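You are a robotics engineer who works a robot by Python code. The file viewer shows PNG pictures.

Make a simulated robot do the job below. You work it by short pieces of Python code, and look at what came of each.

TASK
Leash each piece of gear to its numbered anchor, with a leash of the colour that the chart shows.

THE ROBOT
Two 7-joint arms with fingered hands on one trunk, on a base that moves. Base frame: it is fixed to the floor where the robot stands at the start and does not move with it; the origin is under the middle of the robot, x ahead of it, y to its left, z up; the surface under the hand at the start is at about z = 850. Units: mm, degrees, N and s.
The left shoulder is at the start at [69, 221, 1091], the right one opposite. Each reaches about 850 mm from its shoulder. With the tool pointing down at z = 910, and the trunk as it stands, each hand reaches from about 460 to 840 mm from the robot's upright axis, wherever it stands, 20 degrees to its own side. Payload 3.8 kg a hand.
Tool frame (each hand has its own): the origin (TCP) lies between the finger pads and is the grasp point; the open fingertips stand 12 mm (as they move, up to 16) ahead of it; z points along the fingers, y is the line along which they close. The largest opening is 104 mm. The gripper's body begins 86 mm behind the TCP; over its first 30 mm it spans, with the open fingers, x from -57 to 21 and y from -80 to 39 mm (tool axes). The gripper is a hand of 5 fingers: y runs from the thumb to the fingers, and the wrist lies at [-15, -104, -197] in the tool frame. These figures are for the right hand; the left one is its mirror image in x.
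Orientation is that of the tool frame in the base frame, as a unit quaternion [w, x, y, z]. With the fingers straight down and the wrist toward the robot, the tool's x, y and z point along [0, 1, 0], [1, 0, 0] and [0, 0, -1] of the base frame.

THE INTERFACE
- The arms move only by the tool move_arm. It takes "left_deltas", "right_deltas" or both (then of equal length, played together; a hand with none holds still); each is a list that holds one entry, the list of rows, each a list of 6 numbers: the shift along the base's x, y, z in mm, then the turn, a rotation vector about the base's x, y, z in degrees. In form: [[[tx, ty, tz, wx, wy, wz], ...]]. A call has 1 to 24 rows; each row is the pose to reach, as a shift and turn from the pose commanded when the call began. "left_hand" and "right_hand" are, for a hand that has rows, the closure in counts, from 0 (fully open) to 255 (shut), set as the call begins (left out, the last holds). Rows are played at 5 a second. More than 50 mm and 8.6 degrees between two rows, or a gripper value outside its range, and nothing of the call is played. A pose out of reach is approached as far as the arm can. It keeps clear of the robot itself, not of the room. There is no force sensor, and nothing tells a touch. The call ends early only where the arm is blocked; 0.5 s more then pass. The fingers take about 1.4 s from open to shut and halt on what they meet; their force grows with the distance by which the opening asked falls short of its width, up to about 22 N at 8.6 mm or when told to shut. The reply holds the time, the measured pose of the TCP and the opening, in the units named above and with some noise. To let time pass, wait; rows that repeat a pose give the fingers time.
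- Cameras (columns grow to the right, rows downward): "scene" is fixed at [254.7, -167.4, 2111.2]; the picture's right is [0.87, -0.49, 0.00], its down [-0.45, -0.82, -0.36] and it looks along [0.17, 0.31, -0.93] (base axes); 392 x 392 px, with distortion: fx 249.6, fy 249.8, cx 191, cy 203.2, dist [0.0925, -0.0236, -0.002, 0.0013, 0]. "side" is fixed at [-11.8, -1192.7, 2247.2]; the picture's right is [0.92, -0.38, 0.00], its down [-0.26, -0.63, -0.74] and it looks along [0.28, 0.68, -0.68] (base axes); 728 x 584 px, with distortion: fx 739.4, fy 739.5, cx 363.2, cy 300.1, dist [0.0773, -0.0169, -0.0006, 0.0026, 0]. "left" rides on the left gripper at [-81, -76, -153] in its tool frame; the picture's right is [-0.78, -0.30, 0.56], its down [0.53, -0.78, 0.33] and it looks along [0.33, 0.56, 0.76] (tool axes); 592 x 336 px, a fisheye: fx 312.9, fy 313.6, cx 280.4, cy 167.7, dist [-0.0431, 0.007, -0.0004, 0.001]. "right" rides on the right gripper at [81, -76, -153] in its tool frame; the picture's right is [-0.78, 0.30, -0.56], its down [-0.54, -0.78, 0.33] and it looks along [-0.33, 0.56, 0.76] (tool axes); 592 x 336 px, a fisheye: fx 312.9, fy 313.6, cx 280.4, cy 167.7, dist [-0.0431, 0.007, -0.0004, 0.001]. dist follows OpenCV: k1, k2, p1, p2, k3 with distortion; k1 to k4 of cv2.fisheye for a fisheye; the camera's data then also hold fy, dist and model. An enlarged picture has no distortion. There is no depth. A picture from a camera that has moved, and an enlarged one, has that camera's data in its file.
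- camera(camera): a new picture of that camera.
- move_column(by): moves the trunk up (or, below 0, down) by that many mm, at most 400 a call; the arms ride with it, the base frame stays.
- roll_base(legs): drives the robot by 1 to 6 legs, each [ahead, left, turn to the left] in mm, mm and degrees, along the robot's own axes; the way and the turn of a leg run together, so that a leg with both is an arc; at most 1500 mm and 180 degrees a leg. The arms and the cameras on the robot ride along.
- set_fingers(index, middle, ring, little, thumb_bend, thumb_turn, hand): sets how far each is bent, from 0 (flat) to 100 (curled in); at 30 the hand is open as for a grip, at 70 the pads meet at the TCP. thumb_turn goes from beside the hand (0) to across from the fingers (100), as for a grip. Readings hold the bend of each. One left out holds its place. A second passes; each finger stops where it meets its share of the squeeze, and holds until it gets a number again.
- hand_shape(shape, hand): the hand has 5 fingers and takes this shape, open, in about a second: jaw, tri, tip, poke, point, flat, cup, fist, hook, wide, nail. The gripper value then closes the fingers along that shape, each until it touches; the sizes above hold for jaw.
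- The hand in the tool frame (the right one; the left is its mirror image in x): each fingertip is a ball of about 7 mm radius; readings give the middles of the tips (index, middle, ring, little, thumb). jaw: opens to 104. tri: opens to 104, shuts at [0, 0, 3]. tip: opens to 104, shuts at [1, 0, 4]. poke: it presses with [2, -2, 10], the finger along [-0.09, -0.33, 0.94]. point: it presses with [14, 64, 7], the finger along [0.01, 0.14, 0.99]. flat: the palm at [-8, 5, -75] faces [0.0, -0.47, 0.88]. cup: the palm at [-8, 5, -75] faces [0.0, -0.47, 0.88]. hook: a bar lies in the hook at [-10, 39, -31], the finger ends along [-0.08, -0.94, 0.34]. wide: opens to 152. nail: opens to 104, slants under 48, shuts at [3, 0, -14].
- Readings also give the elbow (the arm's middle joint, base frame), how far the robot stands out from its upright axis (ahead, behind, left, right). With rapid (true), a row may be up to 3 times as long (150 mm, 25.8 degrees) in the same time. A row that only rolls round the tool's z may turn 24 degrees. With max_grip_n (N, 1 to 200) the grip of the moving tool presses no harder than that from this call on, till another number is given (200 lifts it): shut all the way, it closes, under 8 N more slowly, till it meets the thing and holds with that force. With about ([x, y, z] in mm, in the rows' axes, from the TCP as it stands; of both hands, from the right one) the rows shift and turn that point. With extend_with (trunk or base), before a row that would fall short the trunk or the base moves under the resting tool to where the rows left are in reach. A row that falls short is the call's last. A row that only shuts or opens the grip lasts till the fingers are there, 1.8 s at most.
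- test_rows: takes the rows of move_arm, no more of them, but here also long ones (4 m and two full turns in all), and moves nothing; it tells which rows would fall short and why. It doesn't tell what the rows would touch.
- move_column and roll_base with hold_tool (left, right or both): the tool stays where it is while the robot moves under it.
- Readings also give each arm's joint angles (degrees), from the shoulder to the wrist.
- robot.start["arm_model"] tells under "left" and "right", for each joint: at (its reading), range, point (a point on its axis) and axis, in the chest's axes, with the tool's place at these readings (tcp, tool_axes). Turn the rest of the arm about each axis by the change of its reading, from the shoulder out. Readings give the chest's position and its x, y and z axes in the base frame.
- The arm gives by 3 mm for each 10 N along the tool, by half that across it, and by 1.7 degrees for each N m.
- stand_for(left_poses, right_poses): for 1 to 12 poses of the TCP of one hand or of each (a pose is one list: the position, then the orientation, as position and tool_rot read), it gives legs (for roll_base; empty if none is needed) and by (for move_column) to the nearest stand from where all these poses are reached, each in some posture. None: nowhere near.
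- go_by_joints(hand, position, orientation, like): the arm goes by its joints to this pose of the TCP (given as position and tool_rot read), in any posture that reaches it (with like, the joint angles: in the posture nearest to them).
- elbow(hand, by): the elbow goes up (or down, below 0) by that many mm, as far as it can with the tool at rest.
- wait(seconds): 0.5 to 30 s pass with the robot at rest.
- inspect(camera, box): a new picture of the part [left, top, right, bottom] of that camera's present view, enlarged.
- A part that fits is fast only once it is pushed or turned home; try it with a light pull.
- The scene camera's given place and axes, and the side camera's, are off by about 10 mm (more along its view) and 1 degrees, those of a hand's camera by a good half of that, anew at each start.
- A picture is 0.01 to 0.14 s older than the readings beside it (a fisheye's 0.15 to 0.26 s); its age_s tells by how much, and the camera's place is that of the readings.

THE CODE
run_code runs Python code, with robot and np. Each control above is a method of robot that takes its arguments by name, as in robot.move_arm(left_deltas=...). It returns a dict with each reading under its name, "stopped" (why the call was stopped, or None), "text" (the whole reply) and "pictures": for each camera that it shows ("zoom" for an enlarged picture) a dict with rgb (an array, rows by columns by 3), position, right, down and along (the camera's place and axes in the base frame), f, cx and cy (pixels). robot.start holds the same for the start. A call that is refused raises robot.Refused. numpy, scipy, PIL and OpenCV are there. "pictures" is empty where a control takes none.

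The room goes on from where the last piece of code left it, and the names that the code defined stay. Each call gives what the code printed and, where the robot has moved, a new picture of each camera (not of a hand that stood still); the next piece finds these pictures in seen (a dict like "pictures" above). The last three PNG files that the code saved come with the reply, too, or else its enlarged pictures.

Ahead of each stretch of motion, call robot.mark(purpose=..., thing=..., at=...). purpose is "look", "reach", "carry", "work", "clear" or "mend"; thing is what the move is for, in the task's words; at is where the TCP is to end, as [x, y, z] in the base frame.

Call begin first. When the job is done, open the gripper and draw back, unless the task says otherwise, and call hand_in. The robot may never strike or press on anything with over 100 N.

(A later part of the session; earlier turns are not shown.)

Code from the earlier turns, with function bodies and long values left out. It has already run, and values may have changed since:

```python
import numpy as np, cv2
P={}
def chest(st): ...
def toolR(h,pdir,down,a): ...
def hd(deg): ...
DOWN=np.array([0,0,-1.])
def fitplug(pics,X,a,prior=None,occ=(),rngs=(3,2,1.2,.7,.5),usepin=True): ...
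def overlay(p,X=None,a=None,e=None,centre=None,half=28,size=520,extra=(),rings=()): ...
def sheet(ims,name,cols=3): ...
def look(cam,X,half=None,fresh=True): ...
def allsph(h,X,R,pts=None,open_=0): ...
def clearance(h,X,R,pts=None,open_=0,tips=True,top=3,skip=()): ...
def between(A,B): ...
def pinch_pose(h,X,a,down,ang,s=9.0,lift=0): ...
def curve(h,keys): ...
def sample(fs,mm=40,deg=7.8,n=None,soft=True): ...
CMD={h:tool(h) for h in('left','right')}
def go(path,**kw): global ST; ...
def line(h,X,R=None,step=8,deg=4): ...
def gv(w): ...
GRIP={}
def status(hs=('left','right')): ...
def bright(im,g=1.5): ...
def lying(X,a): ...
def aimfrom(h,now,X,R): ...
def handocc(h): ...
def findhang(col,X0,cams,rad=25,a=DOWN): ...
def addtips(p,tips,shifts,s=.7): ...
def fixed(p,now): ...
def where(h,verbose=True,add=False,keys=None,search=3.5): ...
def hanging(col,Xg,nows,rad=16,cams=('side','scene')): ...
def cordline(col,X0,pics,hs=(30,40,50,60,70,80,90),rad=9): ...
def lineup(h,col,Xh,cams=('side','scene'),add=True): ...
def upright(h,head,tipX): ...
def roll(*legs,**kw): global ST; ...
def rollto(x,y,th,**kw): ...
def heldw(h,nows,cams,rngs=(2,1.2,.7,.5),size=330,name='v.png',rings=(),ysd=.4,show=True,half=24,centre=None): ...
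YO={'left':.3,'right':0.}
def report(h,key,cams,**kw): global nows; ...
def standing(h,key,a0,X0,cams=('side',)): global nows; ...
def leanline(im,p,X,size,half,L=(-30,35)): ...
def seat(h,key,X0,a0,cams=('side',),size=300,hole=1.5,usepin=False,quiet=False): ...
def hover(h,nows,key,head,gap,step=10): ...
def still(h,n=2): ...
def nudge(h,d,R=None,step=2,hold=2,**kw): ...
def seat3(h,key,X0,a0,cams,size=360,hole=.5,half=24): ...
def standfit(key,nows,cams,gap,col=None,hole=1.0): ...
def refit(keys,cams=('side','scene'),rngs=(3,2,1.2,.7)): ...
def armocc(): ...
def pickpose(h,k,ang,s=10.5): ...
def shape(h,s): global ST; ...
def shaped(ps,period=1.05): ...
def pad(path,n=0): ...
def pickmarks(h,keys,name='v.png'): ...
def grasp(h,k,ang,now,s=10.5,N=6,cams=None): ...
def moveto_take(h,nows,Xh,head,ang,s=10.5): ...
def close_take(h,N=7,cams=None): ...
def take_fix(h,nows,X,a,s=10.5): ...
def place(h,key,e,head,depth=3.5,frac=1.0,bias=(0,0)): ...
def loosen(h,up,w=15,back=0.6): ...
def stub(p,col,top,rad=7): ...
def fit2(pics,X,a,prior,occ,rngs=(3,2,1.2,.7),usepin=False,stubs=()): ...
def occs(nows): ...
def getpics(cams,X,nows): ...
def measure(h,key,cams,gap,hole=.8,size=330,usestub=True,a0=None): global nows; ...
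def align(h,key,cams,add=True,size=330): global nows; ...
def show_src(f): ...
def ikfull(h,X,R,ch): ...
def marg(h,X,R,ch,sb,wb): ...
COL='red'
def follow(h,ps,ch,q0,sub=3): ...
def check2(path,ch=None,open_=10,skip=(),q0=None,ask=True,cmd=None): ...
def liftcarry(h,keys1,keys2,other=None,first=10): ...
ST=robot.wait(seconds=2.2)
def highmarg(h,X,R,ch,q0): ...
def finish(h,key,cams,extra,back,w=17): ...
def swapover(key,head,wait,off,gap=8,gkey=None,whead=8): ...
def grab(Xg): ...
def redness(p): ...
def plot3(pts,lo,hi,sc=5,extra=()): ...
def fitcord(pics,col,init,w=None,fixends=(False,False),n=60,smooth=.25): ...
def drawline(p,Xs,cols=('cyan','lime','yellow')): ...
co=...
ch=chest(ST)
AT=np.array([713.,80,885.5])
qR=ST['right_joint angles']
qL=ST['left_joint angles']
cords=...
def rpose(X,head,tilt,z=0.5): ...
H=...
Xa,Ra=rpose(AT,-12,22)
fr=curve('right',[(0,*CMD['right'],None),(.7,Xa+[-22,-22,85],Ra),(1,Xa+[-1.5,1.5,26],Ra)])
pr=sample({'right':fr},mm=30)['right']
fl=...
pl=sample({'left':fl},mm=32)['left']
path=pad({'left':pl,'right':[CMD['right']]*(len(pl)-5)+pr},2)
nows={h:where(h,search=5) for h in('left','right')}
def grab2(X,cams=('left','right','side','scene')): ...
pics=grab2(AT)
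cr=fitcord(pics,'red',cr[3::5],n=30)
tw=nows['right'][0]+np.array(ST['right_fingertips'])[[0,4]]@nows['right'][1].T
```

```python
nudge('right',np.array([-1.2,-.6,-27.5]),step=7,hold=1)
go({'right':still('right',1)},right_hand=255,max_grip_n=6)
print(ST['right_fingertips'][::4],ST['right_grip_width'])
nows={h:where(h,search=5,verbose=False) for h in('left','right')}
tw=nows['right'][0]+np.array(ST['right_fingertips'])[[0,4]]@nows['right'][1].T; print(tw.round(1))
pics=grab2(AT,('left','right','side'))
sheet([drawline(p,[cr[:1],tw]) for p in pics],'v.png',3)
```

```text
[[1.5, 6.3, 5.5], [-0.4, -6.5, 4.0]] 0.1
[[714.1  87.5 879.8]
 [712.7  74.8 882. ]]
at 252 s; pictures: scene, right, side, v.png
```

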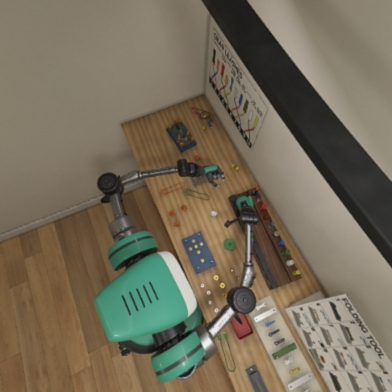

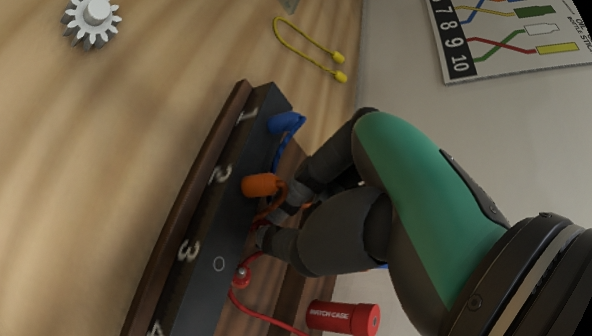

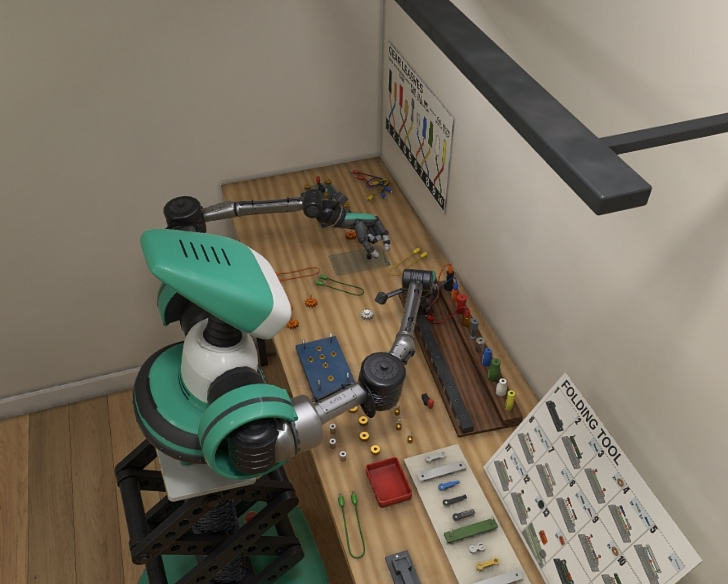

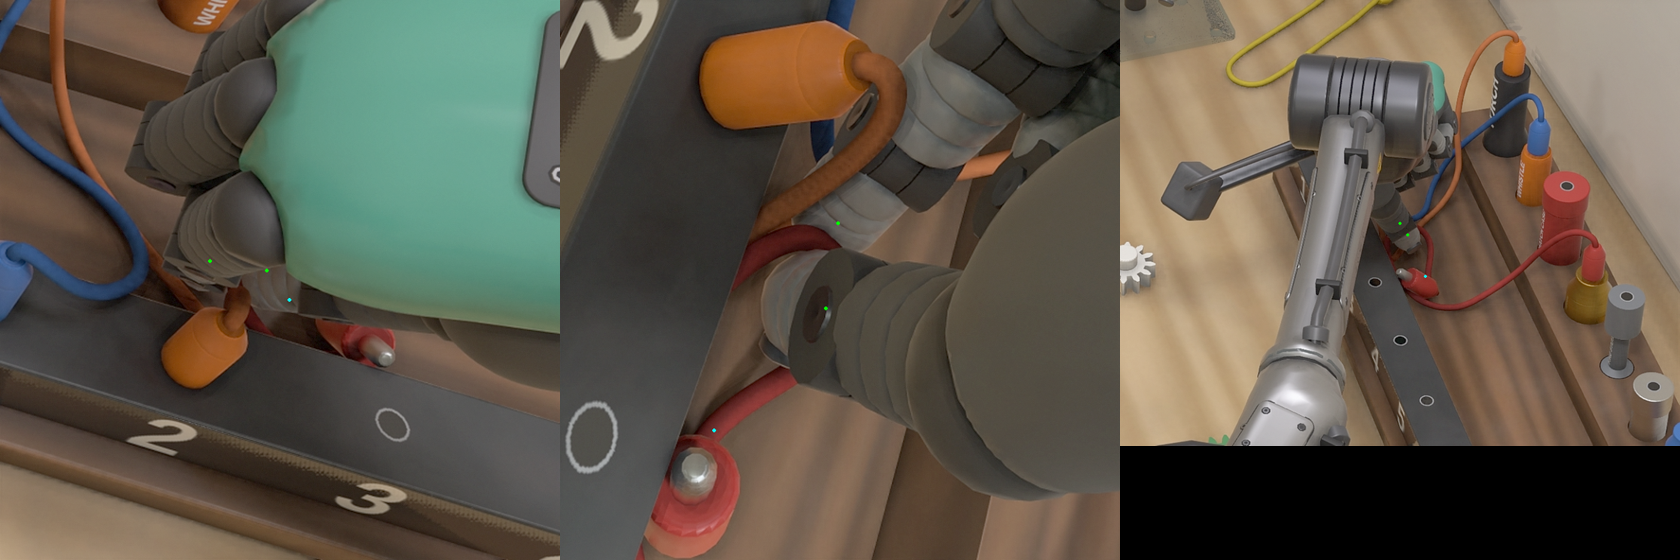

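```python
X0,R0=CMD['right']
f=curve('right',[(0,X0,R0),(.3,X0+[0,-5,30],R0),(1,X0+[-3,-35,108],R0)])
path=pad(sample({'right':f},mm=14),2); check2(path,open_=-8,ask=False)
go(path); print(ST['right_fingertips'][::4],ST['right_grip_width'])
nows={h:where(h,search=5,verbose=False) for h in('left','right')}
pics=grab2(CMD['right'][0]+[5,0,-45])
sheet([drawline(p,[]) for p in pics],'v.png',2)
```

```text
right 12 rows; margin 18 at 0 err 0.0 step 1 end q [106, 1, -79, 58, 83, -59, -27] elbow [428.0, -299.0, 1118.0] clear ((7.4, 'pA2', 'indexm'), 0) body 161
between arms ((100.2, 'thumbtip', 'indexMCP'), 1)
[[1.9, 4.6, 4.7], [0.1, -6.0, 4.1]] 0.1
at 256 s; pictures: scene, right, side, v.png
```

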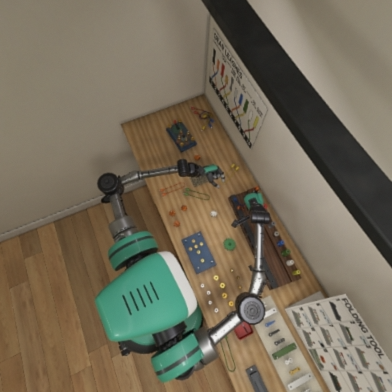

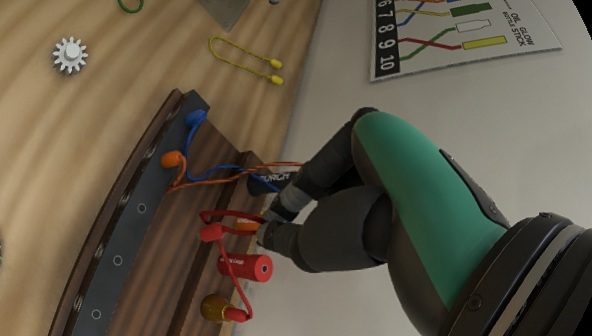

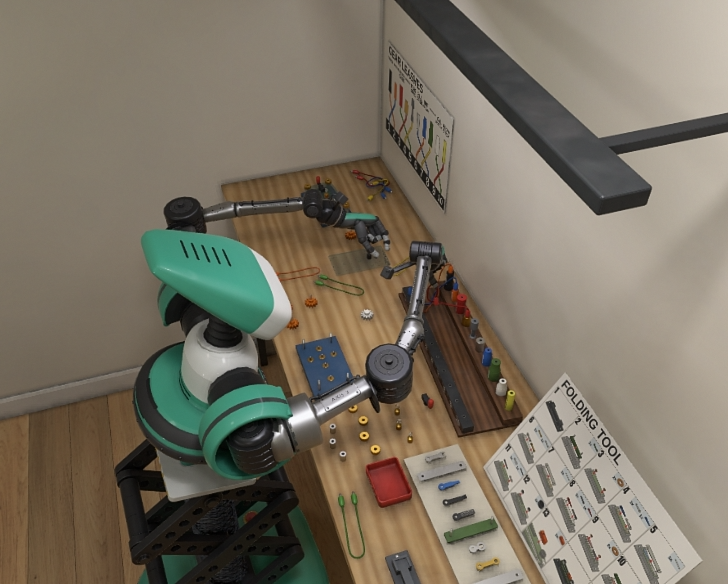

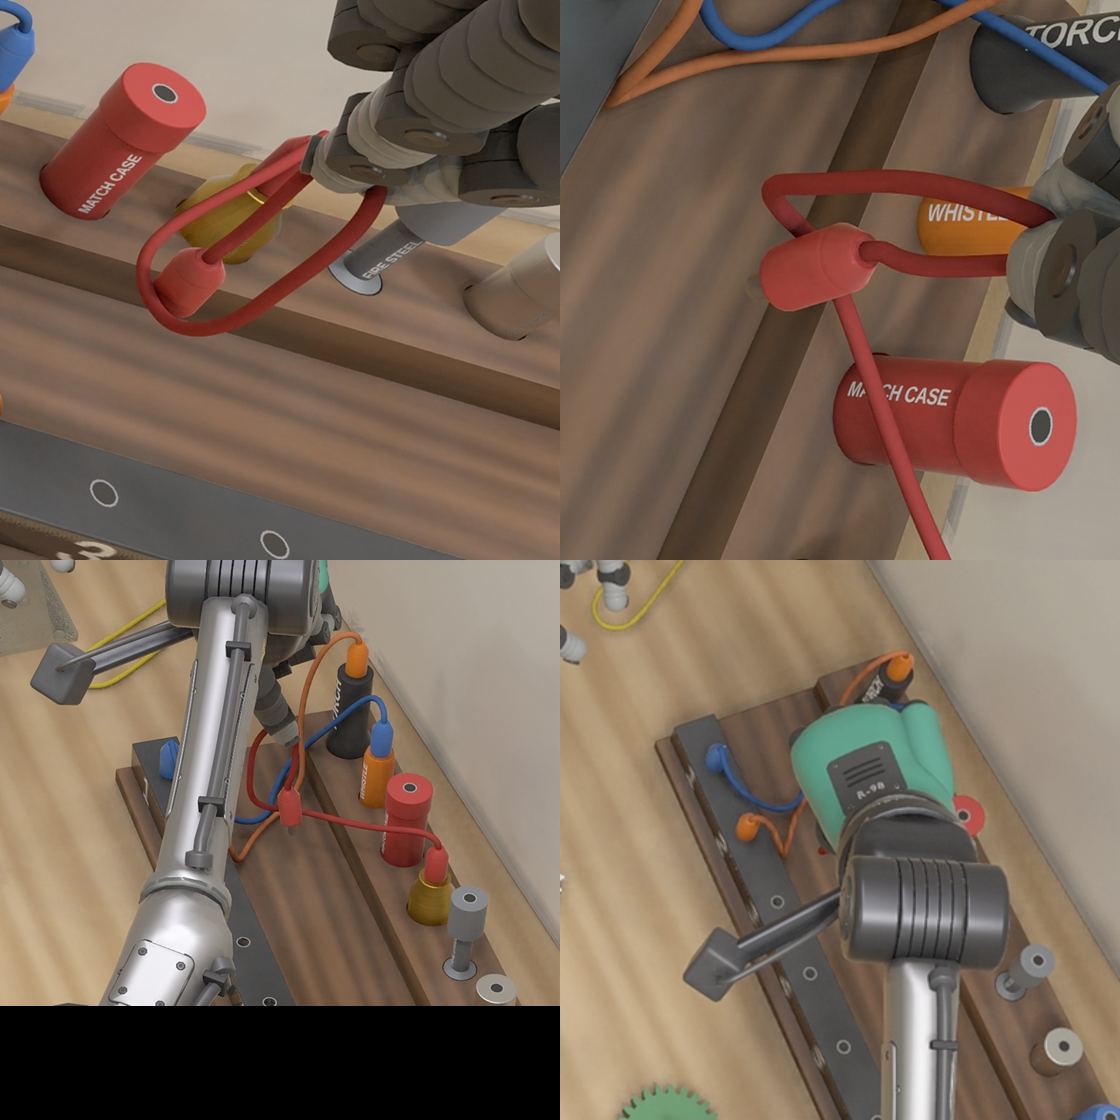

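```python
T=nows['right'][0]; print(T)
Xh,ah,pp=hanging(COL,T+[5,-3,-66],nows,rad=14,cams=('side',))
st=fitcord(pics,'red',[T+[-8,2,0],T+[-15,4,-15],T+[-13,8,-45],T+[-3,14,-72],T+[15,10,-80],T+[35,-12,-72],T+[55,-38,-60],P['G4']+[-5,5,30]],n=50)
print((st[::4]).round(0)); print(np.linalg.norm(np.diff(st,axis=0),axis=1).sum())
sheet([drawline(p,[st,np.array([Xh,Xh-21*ah,Xh+10*ah])]) for p in pics[:3]],'v.png',3)
```

```text
[710.6794764   47.59317947 995.28688427]
hanging [719.9  44.5 922. ] [ 0.09  -0.198 -0.976] score 0.47 ['side', 'left', 'right'] [31, 33, 30] 0.76 [0.05 0.05 0.12 0.12 0.13]
[[701.  49. 989.]
 [696.  52. 970.]
 [696.  52. 955.]
 [698.  52. 942.]
 [701.  53. 934.]
 [705.  54. 929.]
 [711.  54. 924.]
 [722.  51. 920.]
 [736.  45. 916.]
 [749.  32. 918.]
 [759.  16. 924.]
 [766.   2. 929.]
 [772.  -4. 928.]]
163.85913715617522
at 256 s; pictures: v.png
```

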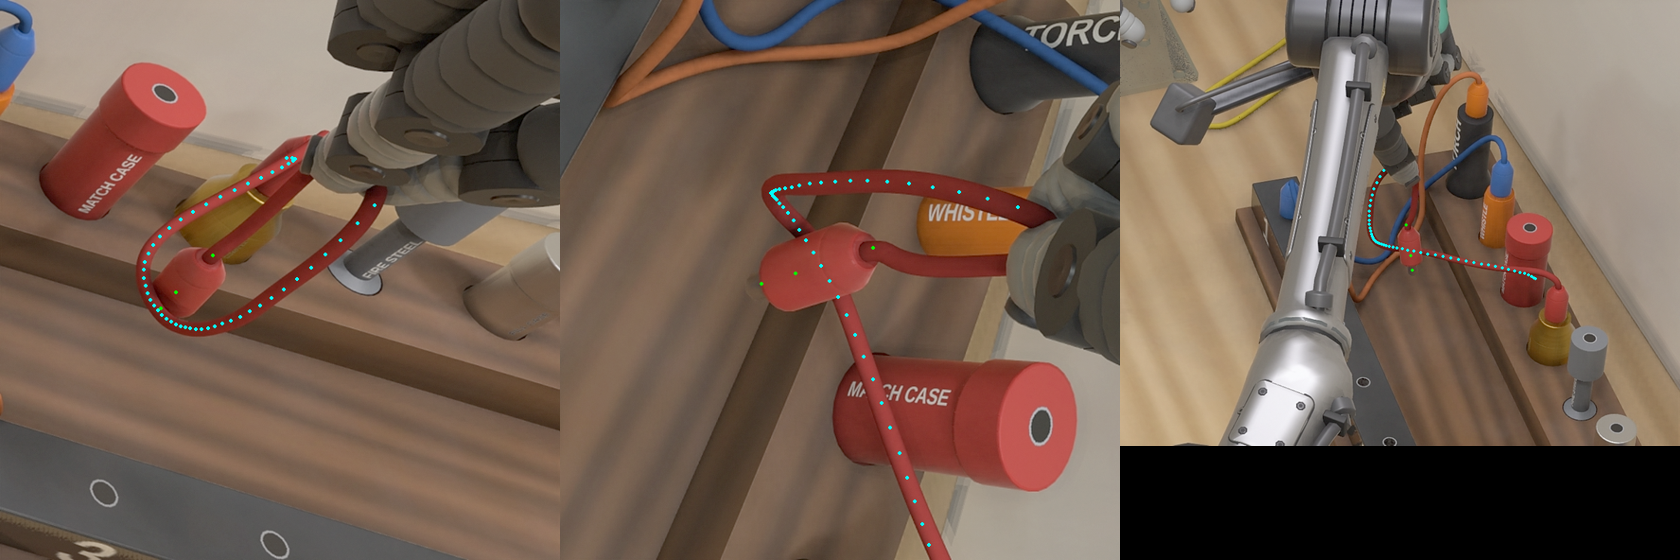

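```python
H=np.array([642.,8,992]); XH,RH=rpose(H,10,22)
LH=-92
Xface=H+[10,-1,-72]
XL,RL=pinch_pose('left',Xface,DOWN,hd(LH),-45,s=10.5)
print(between(allsph('left',XL,RL,None,14),allsph('right',XH,RH,None,-14)),clearance('left',XL,RL,open_=14),highmarg('left',XL,RL,ch,ST['left_joint angles']))
Xpre=XL-hd(LH)*48+[0,0,22]
fr=curve('right',[(0,*CMD['right'],None),(1,XH,RH)])
fl=curve('left',[(0,*CMD['left'],None),(1,Xpre,RL)])
pr=sample({'right':fr},mm=12,deg=4)['right']; pl=sample({'left':fl},mm=22,deg=5)['left']
path=pad({'right':pr,'left':[CMD['left']]*3+pl},2); check2(path,open_=8)
```

```text
(13.2, 'thumbb', 'indexPIP') [(25.8, 'pA2', 'litPIP'), (41.4, 'bar', 'litPIP'), (57.5, 'pA1', 'litMCP')] (21, [-43, 126, 43, 107, 118, -13, 43])
right 14 rows; margin 26 at 0 err 0.0 step 3 end q [103, 15, -76, 78, 97, -63, -47] elbow [425.0, -372.0, 1101.0] clear ((98.7, 'pA2', 'indexm'), 0) body 160
left 14 rows; margin 16 at 11 err 0.0 step 4 end q [-49, 115, 54, 105, 119, -24, 36] elbow [276.0, 375.0, 1146.0] clear ((42.5, 'pA2', 'litPIP'), 11) body 294
between arms ((31.7, 'thumbIP', 'indexDIP'), 11)
robot: every row is in reach
at 256 s; pictures: scene, side
```

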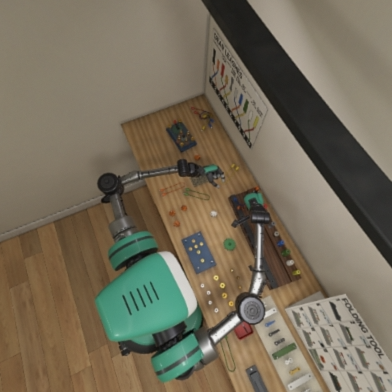

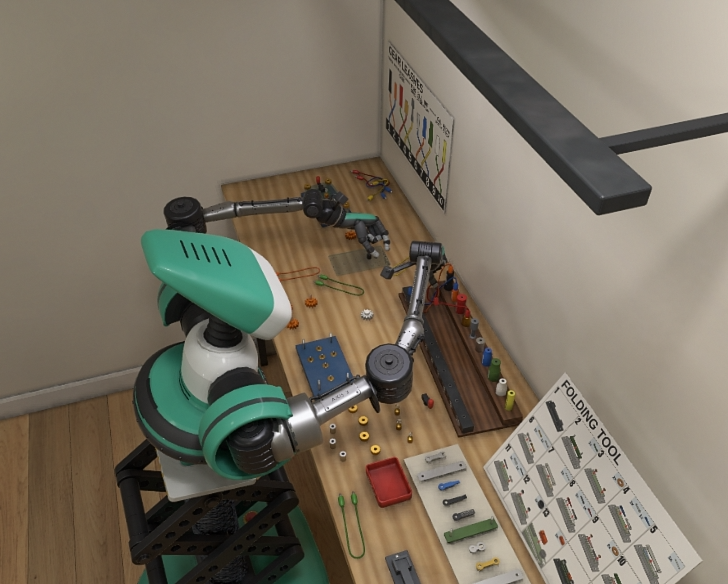

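```python
H=np.array([652.,10,992]); XH,RH=rpose(H,14,22); LH=-86
Xface=H+[10,-1,-72]
XL,RL=pinch_pose('left',Xface,DOWN,hd(LH),-45,s=10.5)
Xpre=XL-hd(LH)*48+[-2,-2,22]
pr=sample({'right':curve('right',[(0,*CMD['right'],None),(1,XH,RH)])},mm=12,deg=4)['right']; pl=sample({'left':curve('left',[(0,*CMD['left'],None),(1,Xpre,RL)])},mm=22,deg=5)['left']
path=pad({'right':pr,'left':[CMD['left']]*3+pl},4); check2(path,open_=8,ask=False)
go(path); ST=robot.wait(seconds=1)
nows={h:where(h,search=5,verbose=True) for h in('left','right')}
T=nows['right'][0]
Xh,ah,pp=hanging(COL,T+[10,-3,-72],nows,rad=14,cams=('side',))
pics=grab2(Xh+[0,0,25])
sheet([drawline(p,[np.array([Xh,Xh-21*ah,Xh+10*ah])]) for p in pics],'v.png',2)
```

```text
right 16 rows; margin 25 at 0 err 0.0 step 4 end q [102, 13, -74, 72, 99, -65, -55] elbow [427.0, -360.0, 1098.0] clear ((98.7, 'pA2', 'indexm'), 0) body 159
left 16 rows; margin 19 at 13 err 0.0 step 3 end q [-47, 115, 53, 109, 101, -22, 57] elbow [272.0, 377.0, 1147.0] clear ((43.8, 'pA2', 'litPIP'), 11) body 290
between arms ((30.2, 'thumbIP', 'indexDIP'), 11)
left located: off command [1.9 2.3 0.5] [ 0.36  0.51 -0.24] | camera place moved by [ 0.31  1.15 -0.18  0.03  0.05  0.04] | marks 9 [0.03 0.05 0.04 0.04 0.03 0.03 0.06 0.07 0.05]
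right located: off command [ 2.5 -0.6  1.7] [-0.07  0.18 -0.16] | camera place moved by [-0.12 -0.25 -0.78 -0.05 -0.06  0.02] | marks 4 [0.05 0.04 0.06 0.06]
hanging [665.3  10.1 917.9] [ 0.106 -0.099 -0.989] score 0.45 ['side', 'left', 'right'] [26, 43, 60] 0.62 [0.03 0.03 0.05 0.07 0.08]
at 260 s; pictures: scene, right, left, side, v.png
```

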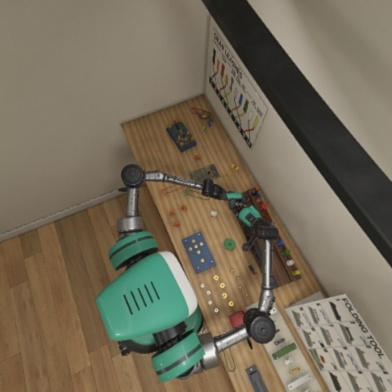

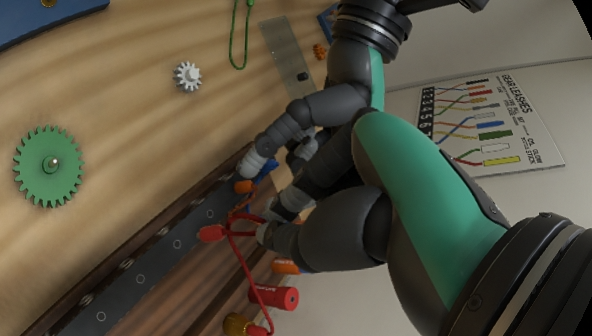

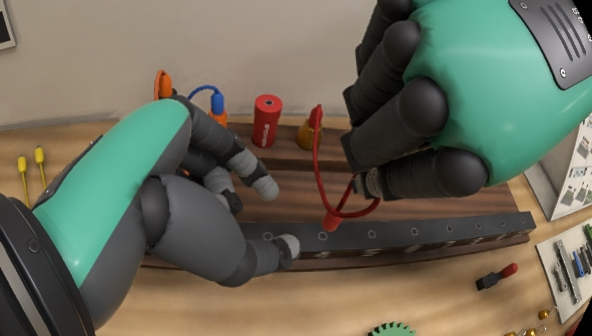

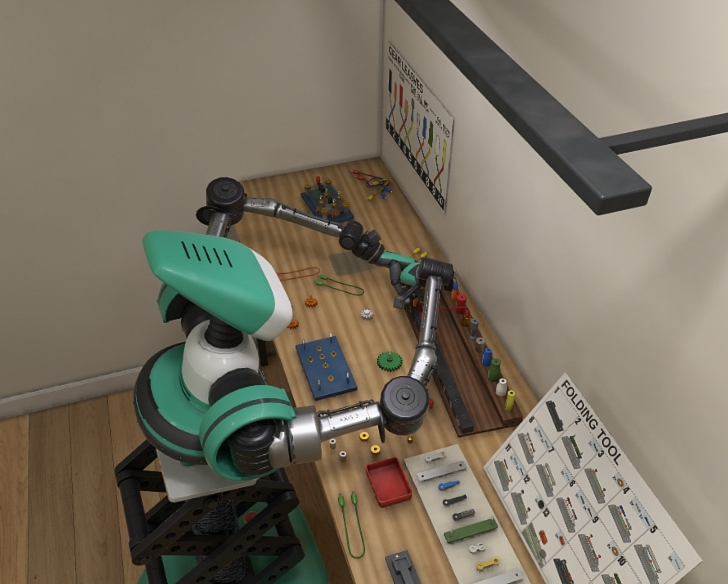

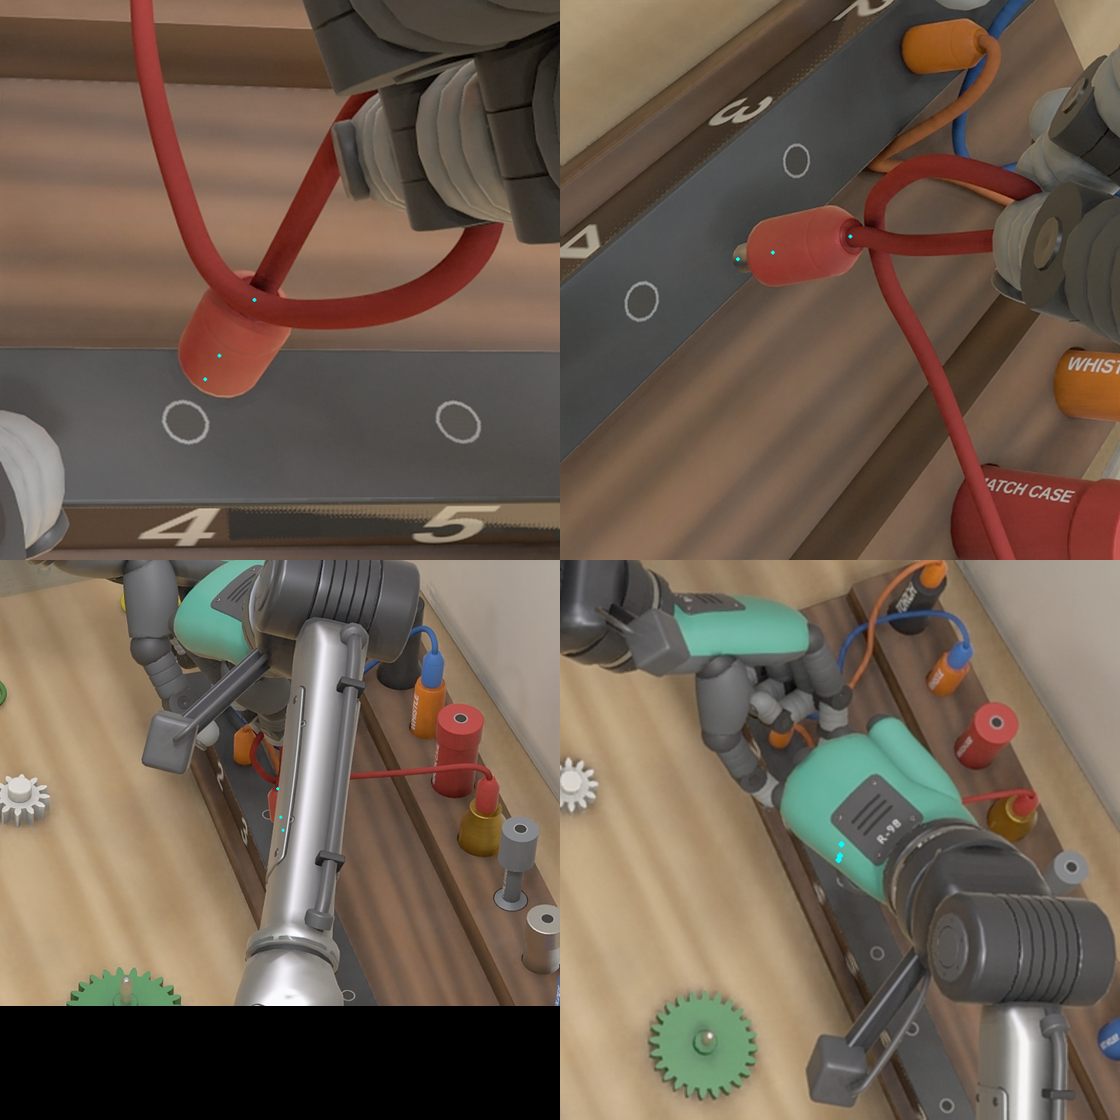

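```python
st=fitcord(pics[:3],'red',[T+[-9,0,-3],T+[-12,2,-15],T+[-6,6,-32],T+[8,9,-44],T+[30,8,-54],T+[60,-2,-62],T+[90,-14,-64],P['G4']+[-8,1,28]],n=60)
print((st[::4]).round(0).tolist())
for LH in(-86,-70):
  for ang in(-45,-52):
    XL,RL=pinch_pose('left',Xh,ah,hd(LH),ang,s=10.0); XL=XL-RL[:,1]*YO['left']
    out=[]
    for b in(0,10,20,30):
        n,c,r=allsph('left',XL-hd(LH)*b,RL,None,14); dc=(np.linalg.norm(c[:,None]-st[None],axis=-1)-r[:,None]-2); out.append((round(dc.min(),1),n[dc.min(1).argmin()]))
    print(LH,ang,out,between(allsph('left',XL,RL,None,14),allsph('right',*nows['right'],None,-14)),clearance('left',XL,RL,open_=14,top=1))
sheet([drawline(p,[st]) for p in pics[:3]],'v.png',3)
```

```text
[[644.0, 7.0, 985.0], [645.0, 10.0, 972.0], [648.0, 12.0, 965.0], [652.0, 14.0, 957.0], [657.0, 16.0, 947.0], [668.0, 16.0, 939.0], [682.0, 15.0, 935.0], [696.0, 14.0, 933.0], [708.0, 12.0, 932.0], [718.0, 9.0, 932.0], [727.0, 6.0, 931.0], [736.0, 4.0, 931.0], [746.0, 1.0, 931.0], [755.0, -2.0, 932.0], [766.0, -5.0, 932.0]]
-86 -45 [(np.float64(-2.4), 'indextip'), (np.float64(-0.3), 'indextip'), (np.float64(8.5), 'indextip'), (np.float64(18.1), 'indextip')] (26.4, 'palm', 'midPIP') [(15.5, 'pA2', 'litPIP')]
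-86 -52 [(np.float64(-2.4), 'indextip'), (np.float64(-0.4), 'indextip'), (np.float64(8.5), 'indextip'), (np.float64(18.0), 'indextip')] (37.4, 'palm', 'midPIP') [(10.9, 'pA2', 'litPIP')]
-70 -45 [(np.float64(-2.5), 'indextip'), (np.float64(3.9), 'indextip'), (np.float64(12.5), 'indextip'), (np.float64(21.5), 'indextip')] (23.6, 'palm', 'indexPIP') [(21.0, 'pA2', 'litPIP')]
-70 -52 [(np.float64(-2.5), 'indextip'), (np.float64(3.8), 'indextip'), (np.float64(12.4), 'indextip'), (np.float64(21.5), 'indextip')] (34.4, 'palm', 'indexm') [(17.4, 'pA2', 'litPIP')]
at 260 s; pictures: v.png
```

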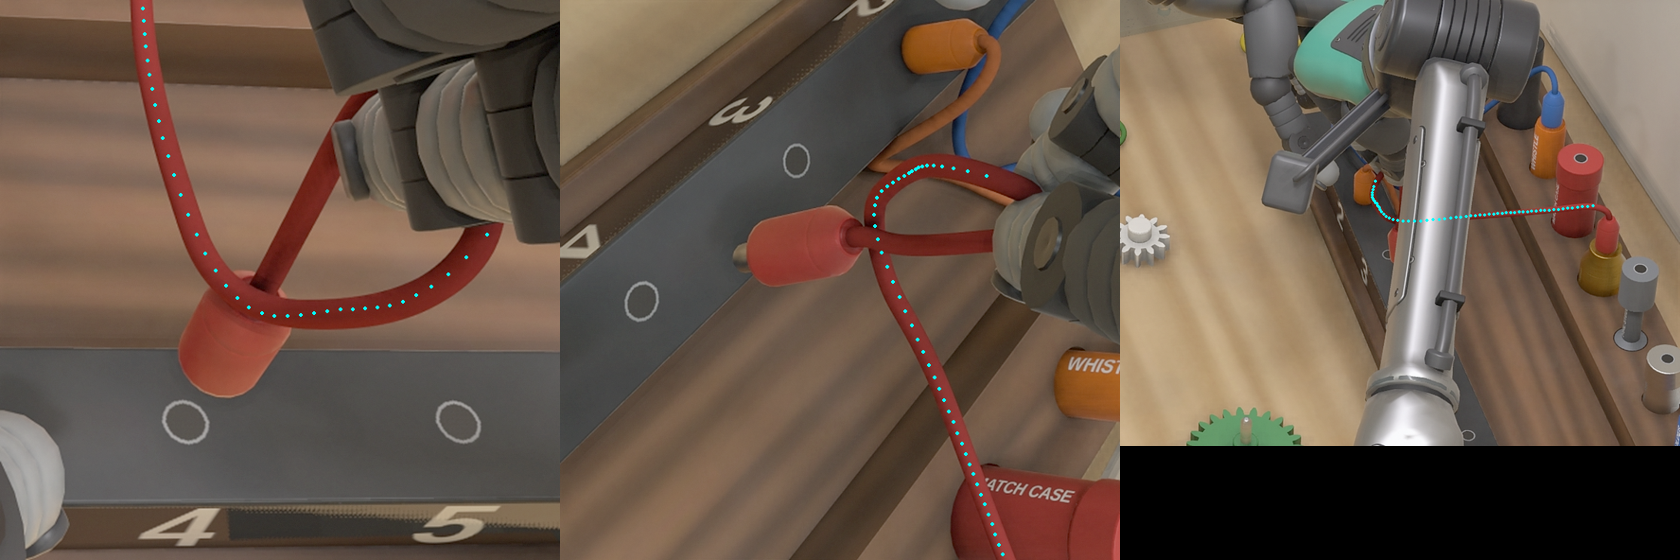

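```python
for LH in(-32,-42,-52):
  for ang in(-45,-50):
    XL,RL=pinch_pose('left',Xh,ah,hd(LH),ang,s=9.5); XL=XL-RL[:,1]*YO['left']
    out=[]
    for b,o in((0,-2),(0,12),(10,12),(20,12),(35,12)):
        n,c,r=allsph('left',XL-hd(LH)*b,RL,None,o); dc=(np.linalg.norm(c[:,None]-st[None],axis=-1)-r[:,None]-2); out.append((round(float(dc.min()),1),n[dc.min(1).argmin()]))
    print(LH,ang,out,between(allsph('left',XL,RL,None,12),allsph('right',*nows['right'],None,-14)),between(allsph('left',XL-hd(LH)*30,RL,None,12),allsph('right',*nows['right'],None,-14)),clearance('left',XL,RL,open_=14,top=1),highmarg('left',XL,RL,ch,ST['left_joint angles']))
```

```text
-32 -45 [(2.7, 'indextip'), (5.3, 'indextip'), (10.7, 'indextip'), (16.8, 'indextip'), (27.7, 'indextip')] (14.2, 'palm', 'indexPIP') (37.9, 'palm', 'indexPIP') [(39.7, 'bar', 'indextip')] (1, [-65, 134, 67, 123, 28, -78, 169])
-32 -50 [(2.7, 'indextip'), (5.2, 'indextip'), (10.6, 'indextip'), (16.7, 'indextip'), (27.7, 'indextip')] (22.4, 'palm', 'indexPIP') (44.9, 'indexMCP', 'indexPIP') [(39.8, 'bar', 'indextip')] (3, [-46, 144, 44, 124, 28, -71, -169])
-42 -45 [(1.6, 'indextip'), (3.3, 'indextip'), (9.3, 'indextip'), (16.1, 'indextip'), (27.6, 'indextip')] (15.7, 'palm', 'indexPIP') (38.9, 'palm', 'indexPIP') [(40.2, 'bar', 'indextip')] (9, [23, -14, -8, 125, -17, -75, 65])
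-42 -50 [(1.5, 'indextip'), (3.2, 'indextip'), (9.2, 'indextip'), (16.1, 'indextip'), (27.5, 'indextip')] (23.6, 'palm', 'indexPIP') (46.5, 'palm', 'indexPIP') [(38.6, 'bar', 'ringPIP')] (10, [20, -13, -7, 126, -14, -69, 68])
-52 -45 [(0.8, 'indextip'), (1.3, 'indextip'), (7.7, 'indextip'), (15.2, 'indextip'), (27.3, 'indextip')] (18.4, 'palm', 'indexPIP') (41.3, 'palm', 'indexPIP') [(35.4, 'pA2', 'ringPIP')] (14, [24, -9, -4, 124, -2, -75, 57])
-52 -50 [(0.7, 'indextip'), (1.2, 'indextip'), (7.6, 'indextip'), (15.2, 'indextip'), (27.3, 'indextip')] (26.1, 'palm', 'indexPIP') (48.7, 'palm', 'indexPIP') [(33.3, 'pA2', 'ringPIP')] (19, [22, -1, -6, 125, 4, -69, 65])
at 260 s; pictures: none, as the robot has not moved
```

```python
LH=-52
XL,RL=pinch_pose('left',Xh,ah,hd(LH),-45,s=9.3); XL=XL-RL[:,1]*YO['left']
Xc,Rc=aimfrom('left',nows['left'],XL,RL)
f=curve('left',[(0,*CMD['left'],None),(.6,Xc-hd(LH)*27+[0,0,3],Rc),(1,Xc,Rc)])
path=pad(sample({'left':f},mm=10,deg=6),2); check2(path,open_=12)
robot.mark(purpose='mend',thing='fallen red plug, hanging',at=Xc.tolist())
go(path); status(['left'])
nows={h:where(h,search=4,verbose=False) for h in('left','right')}
pics=getpics(['left','right','side'],Xh-8*ah,nows)
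X,a,info=fitplug(pics,Xh,ah,occ=occs(nows)); T,R=nows['left']; x=(X-T)@R; aa=a@R; s=np.dot(x-[0,0,3.3],aa); c=x-s*aa-[0,0,3.3]
print(X.round(1),a.round(3),info['n'],round(info['rms'],2),'s',s.round(1),'off tool',c.round(1),'base',(R@c).round(1),'angle',np.degrees(np.arctan2(-aa[0],aa[2])).round(1),np.degrees(np.arcsin(aa[1])).round(1))
tw=T+np.array(ST['left_fingertips'])[[0,4]]@R.T
sheet([bright(overlay(p,X,a,half=30,size=400,extra=[(t,7) for t in tw])) for p in pics],'v.png',3)
```

```text
left 12 rows; margin 10 at 9 err 0.0 step 27 end q [-54, 126, 54, 125, 21, -53, 162] elbow [320.0, 344.0, 1148.0] clear ((37.5, 'pA2', 'ringPIP'), 3) body 211
between arms ((10.1, 'palm', 'indexm'), 9)
robot: every row is in reach
left cmd [659.7   9.9 928.5] read off [1.1 1.7 2. ] [-0.1  0.1 -0.3] cam off [1.6 2.5 1.2] [ 0.1  0.2 -0.3] w 25.0 q [-58, 124, 58, 124, 21, -53, 159] elbow [318, 347, 1137]
[665.   10.1 917.7] [ 0.101 -0.086 -0.991] [51, 50, 11] 0.64 s 10.1 off tool [-0.5  1.8  0.5] base [1.9 0.5 0.1] angle -46.2 0.2
at 263 s; pictures: scene, left, side, v.png
```

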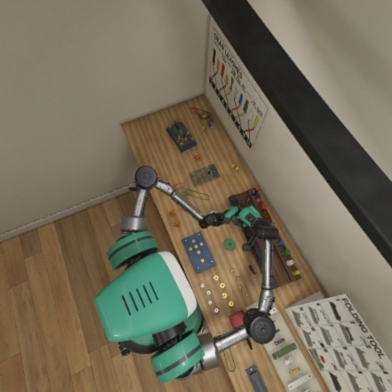

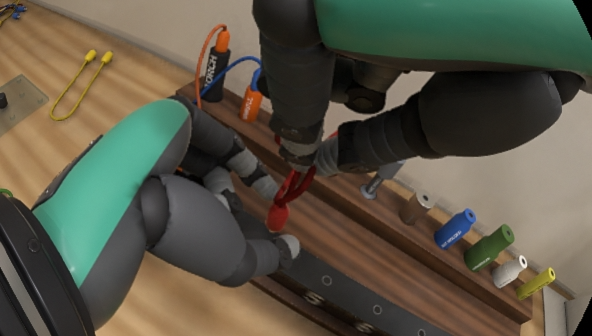

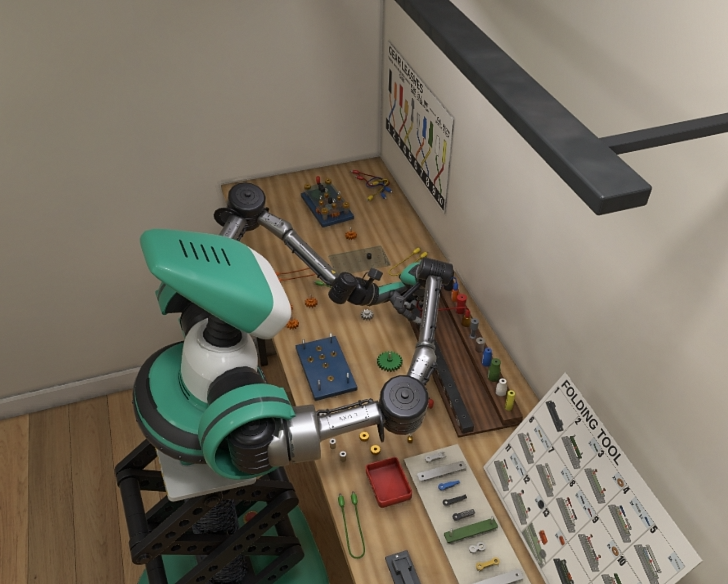

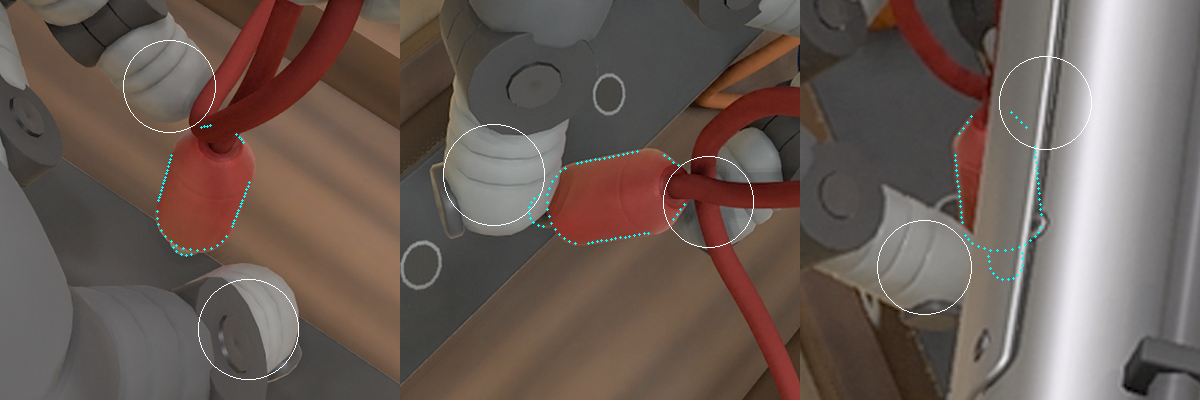

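```python
GRIP['left']=(np.array([0,YO['left'],3.3])+s*aa,aa)
nudge('left',hd(LH)*1.8+[0,0,-.2],hold=0)
Xg_,ag=close_take('left',N=6)
nows={h:where(h,search=4,verbose=False) for h in('left','right')}
X,a=heldw('left',nows,['left','right'],rngs=(3,2,1.2,.7),size=400)
```

```text
[[-1.2, 12.2, 4.3], [-0.2, -9.9, 3.4]] 5.9
left plug: face [7.03 1.44 6.61] s 7.5 axis at [1.6 1.2 1.4] angle -46.3 skew 1.8 | n [23] rms 0.47 sd [0.38 0.08 0.54] bias [0.]
left plug: face [8.04 2.45 8.61] s 9.6 axis at [1.1 2.2 1.9] angle -46.2 skew 1.4 | n [24, 25] rms 0.77 sd [0.14 0.09 0.13] bias [0.1  0.06]
at 265 s; pictures: scene, left, side, v1.png, v.png
```

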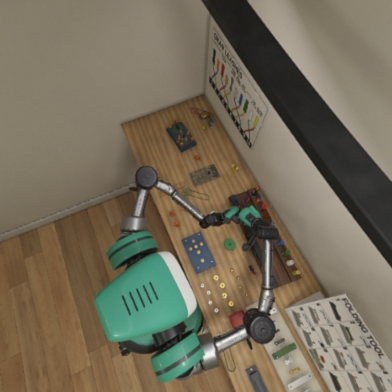

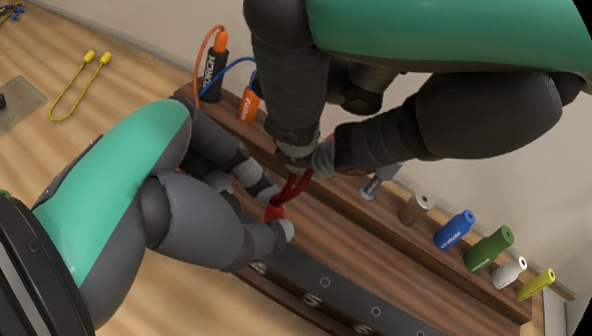

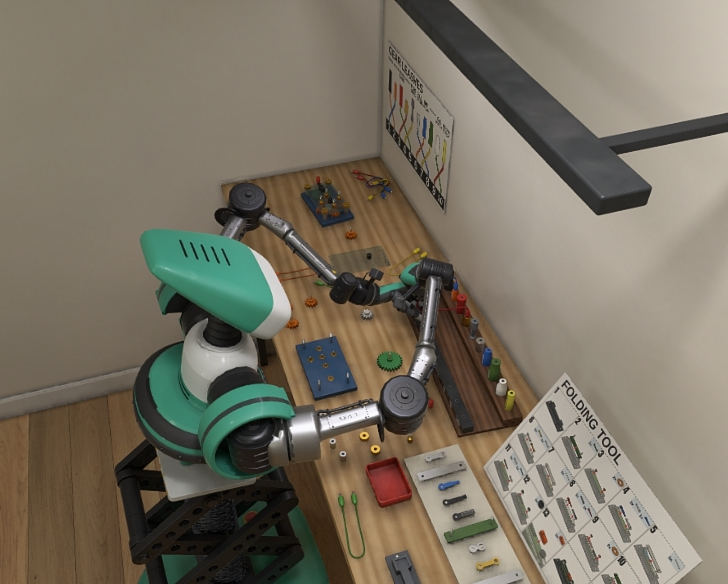

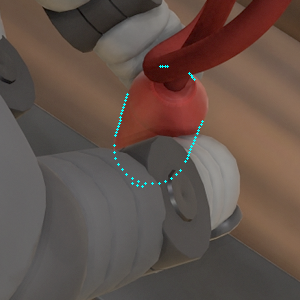

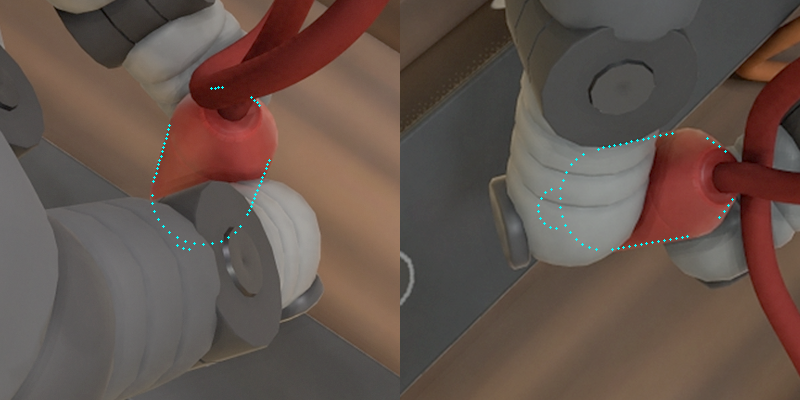

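```python
X0,R0=CMD['right']
X1=X0+[24,-20,-14]
path={'right':line('right',X1,R0,step=8)}; check2(path,open_=0,ask=False)
Rw=toolR('right',DOWN,hd(8),54)
f=curve('right',[(0,X1,R0),(.25,X1+[-2,-22,32],R0),(1,np.array([597.,-140,1000]),Rw)])
p2=pad(sample({'right':f},mm=28),2)
check2({'right':path['right']+p2['right']},open_=10)
robot.mark(purpose='clear',thing='red cord',at=[597,-140,1000])
go(path); go({'right':still('right',1)},right_hand=gv(24),max_grip_n=6)
nows={h:where(h,search=4,verbose=False) for h in('left','right')}
pics=grab2(nows['left'][0]+[10,-5,10],('left','right','side'))
sheet([drawline(p,[]) for p in pics],'v.png',3)
```

```text
right 5 rows; margin 36 at 0 err 0.0 step 1 end q [100, 13, -74, 68, 100, -65, -60] elbow [427.0, -362.0, 1092.0] clear ((100.3, 'G5', 'thumbIP'), 4) body 199
between arms ((14.2, 'palm', 'indexPIP'), 0)
right 15 rows; margin 17 at 12 err 0.0 step 12 end q [92, 57, -73, 127, 68, -42, -40] elbow [315.0, -553.0, 1070.0] clear ((98.7, 'G5', 'thumbIP'), 4) body 184
between arms ((12.4, 'palm', 'indexPIP'), 0)
robot: every row is in reach
at 269 s; pictures: scene, right, side, v.png
```

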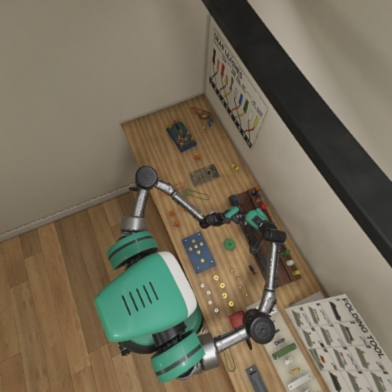

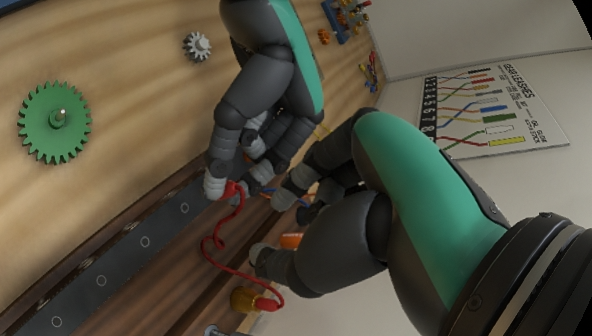

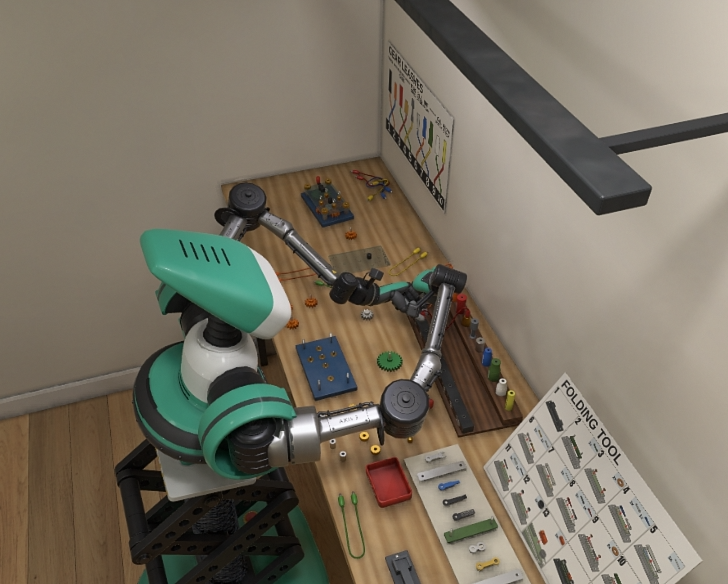

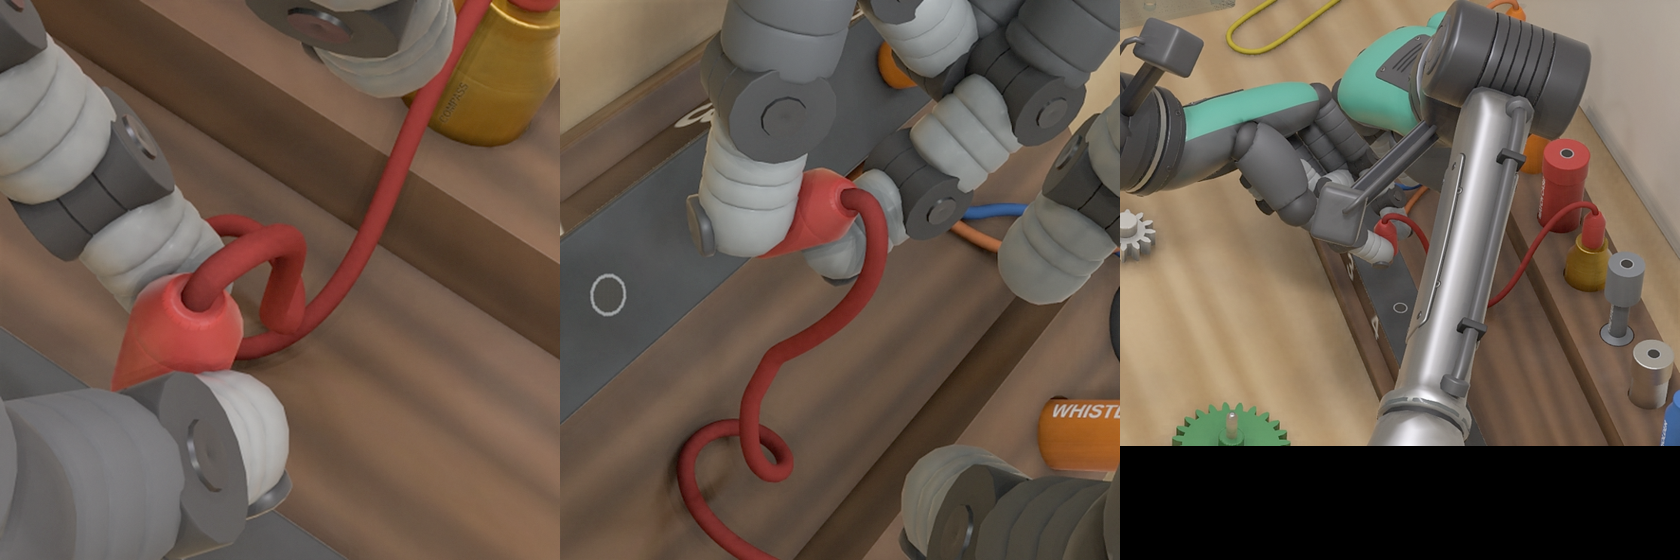

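```python
HEAD=-33
Xt,Rt=upright('left',HEAD,P['A3']+[0,0,4.5]); Xc,Rc=aimfrom('left',nows['left'],Xt,Rt)
pl=sample({'left':curve('left',[(0,*CMD['left'],None),(.65,Xc+[0,-3,16],Rc),(1,Xc,Rc)])},mm=10,deg=4)['left']
path=pad({'right':p2['right'][:-2],'left':[CMD['left']]*4+pl},2); check2(path,open_=0)
robot.mark(purpose='carry',thing='red leash plug to anchor 3',at=Xc.tolist())
go(path); status(['left'])
e=align('left','A3',['left','side','right'])
```

```text
right 15 rows; margin 17 at 7 err 0.0 step 12 end q [91, 57, -72, 127, 68, -42, -40] elbow [315.0, -553.0, 1068.0] clear ((106.1, 'G5', 'thumbIP'), 0) body 184
left 15 rows; margin 6 at 14 err 0.0 step 4 end q [-58, 134, 58, 119, 35, -72, 166] elbow [353.0, 311.0, 1154.0] clear ((10.6, 'pA2', 'midPIP'), 12) body 216
between arms ((36.6, 'palm', 'indexPIP'), 0)
robot: every row is in reach
left cmd [676.2  45.5 904.4] read off [3.1 0.3 1.2] [-0.1 -0.1 -0.3] cam off [0.9 2.3 0.8] [ 0.1 -0.  -0.4] w 5.9 q [-59, 134, 59, 119, 35, -72, 164] elbow [352, 318, 1151]
left located: off command [1.7 1.7 1.8] [ 0.03 -0.1  -0.39] | camera place moved by [ 0.84 -0.61  1.   -0.08 -0.09 -0.02] | marks 5 [0.03 0.04 0.06 0.02 0.04]
left plug s 9.3 axis at [1.5 2.  1.7] angle -48.0 skew -0.7 [26, 10, 25] 0.77 [-1.8, 0.02] | tip-socket [-1.12 -1.62  5.46] [-0.04  -0.014]
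at 272 s; pictures: scene, right, left, side, v.png
```

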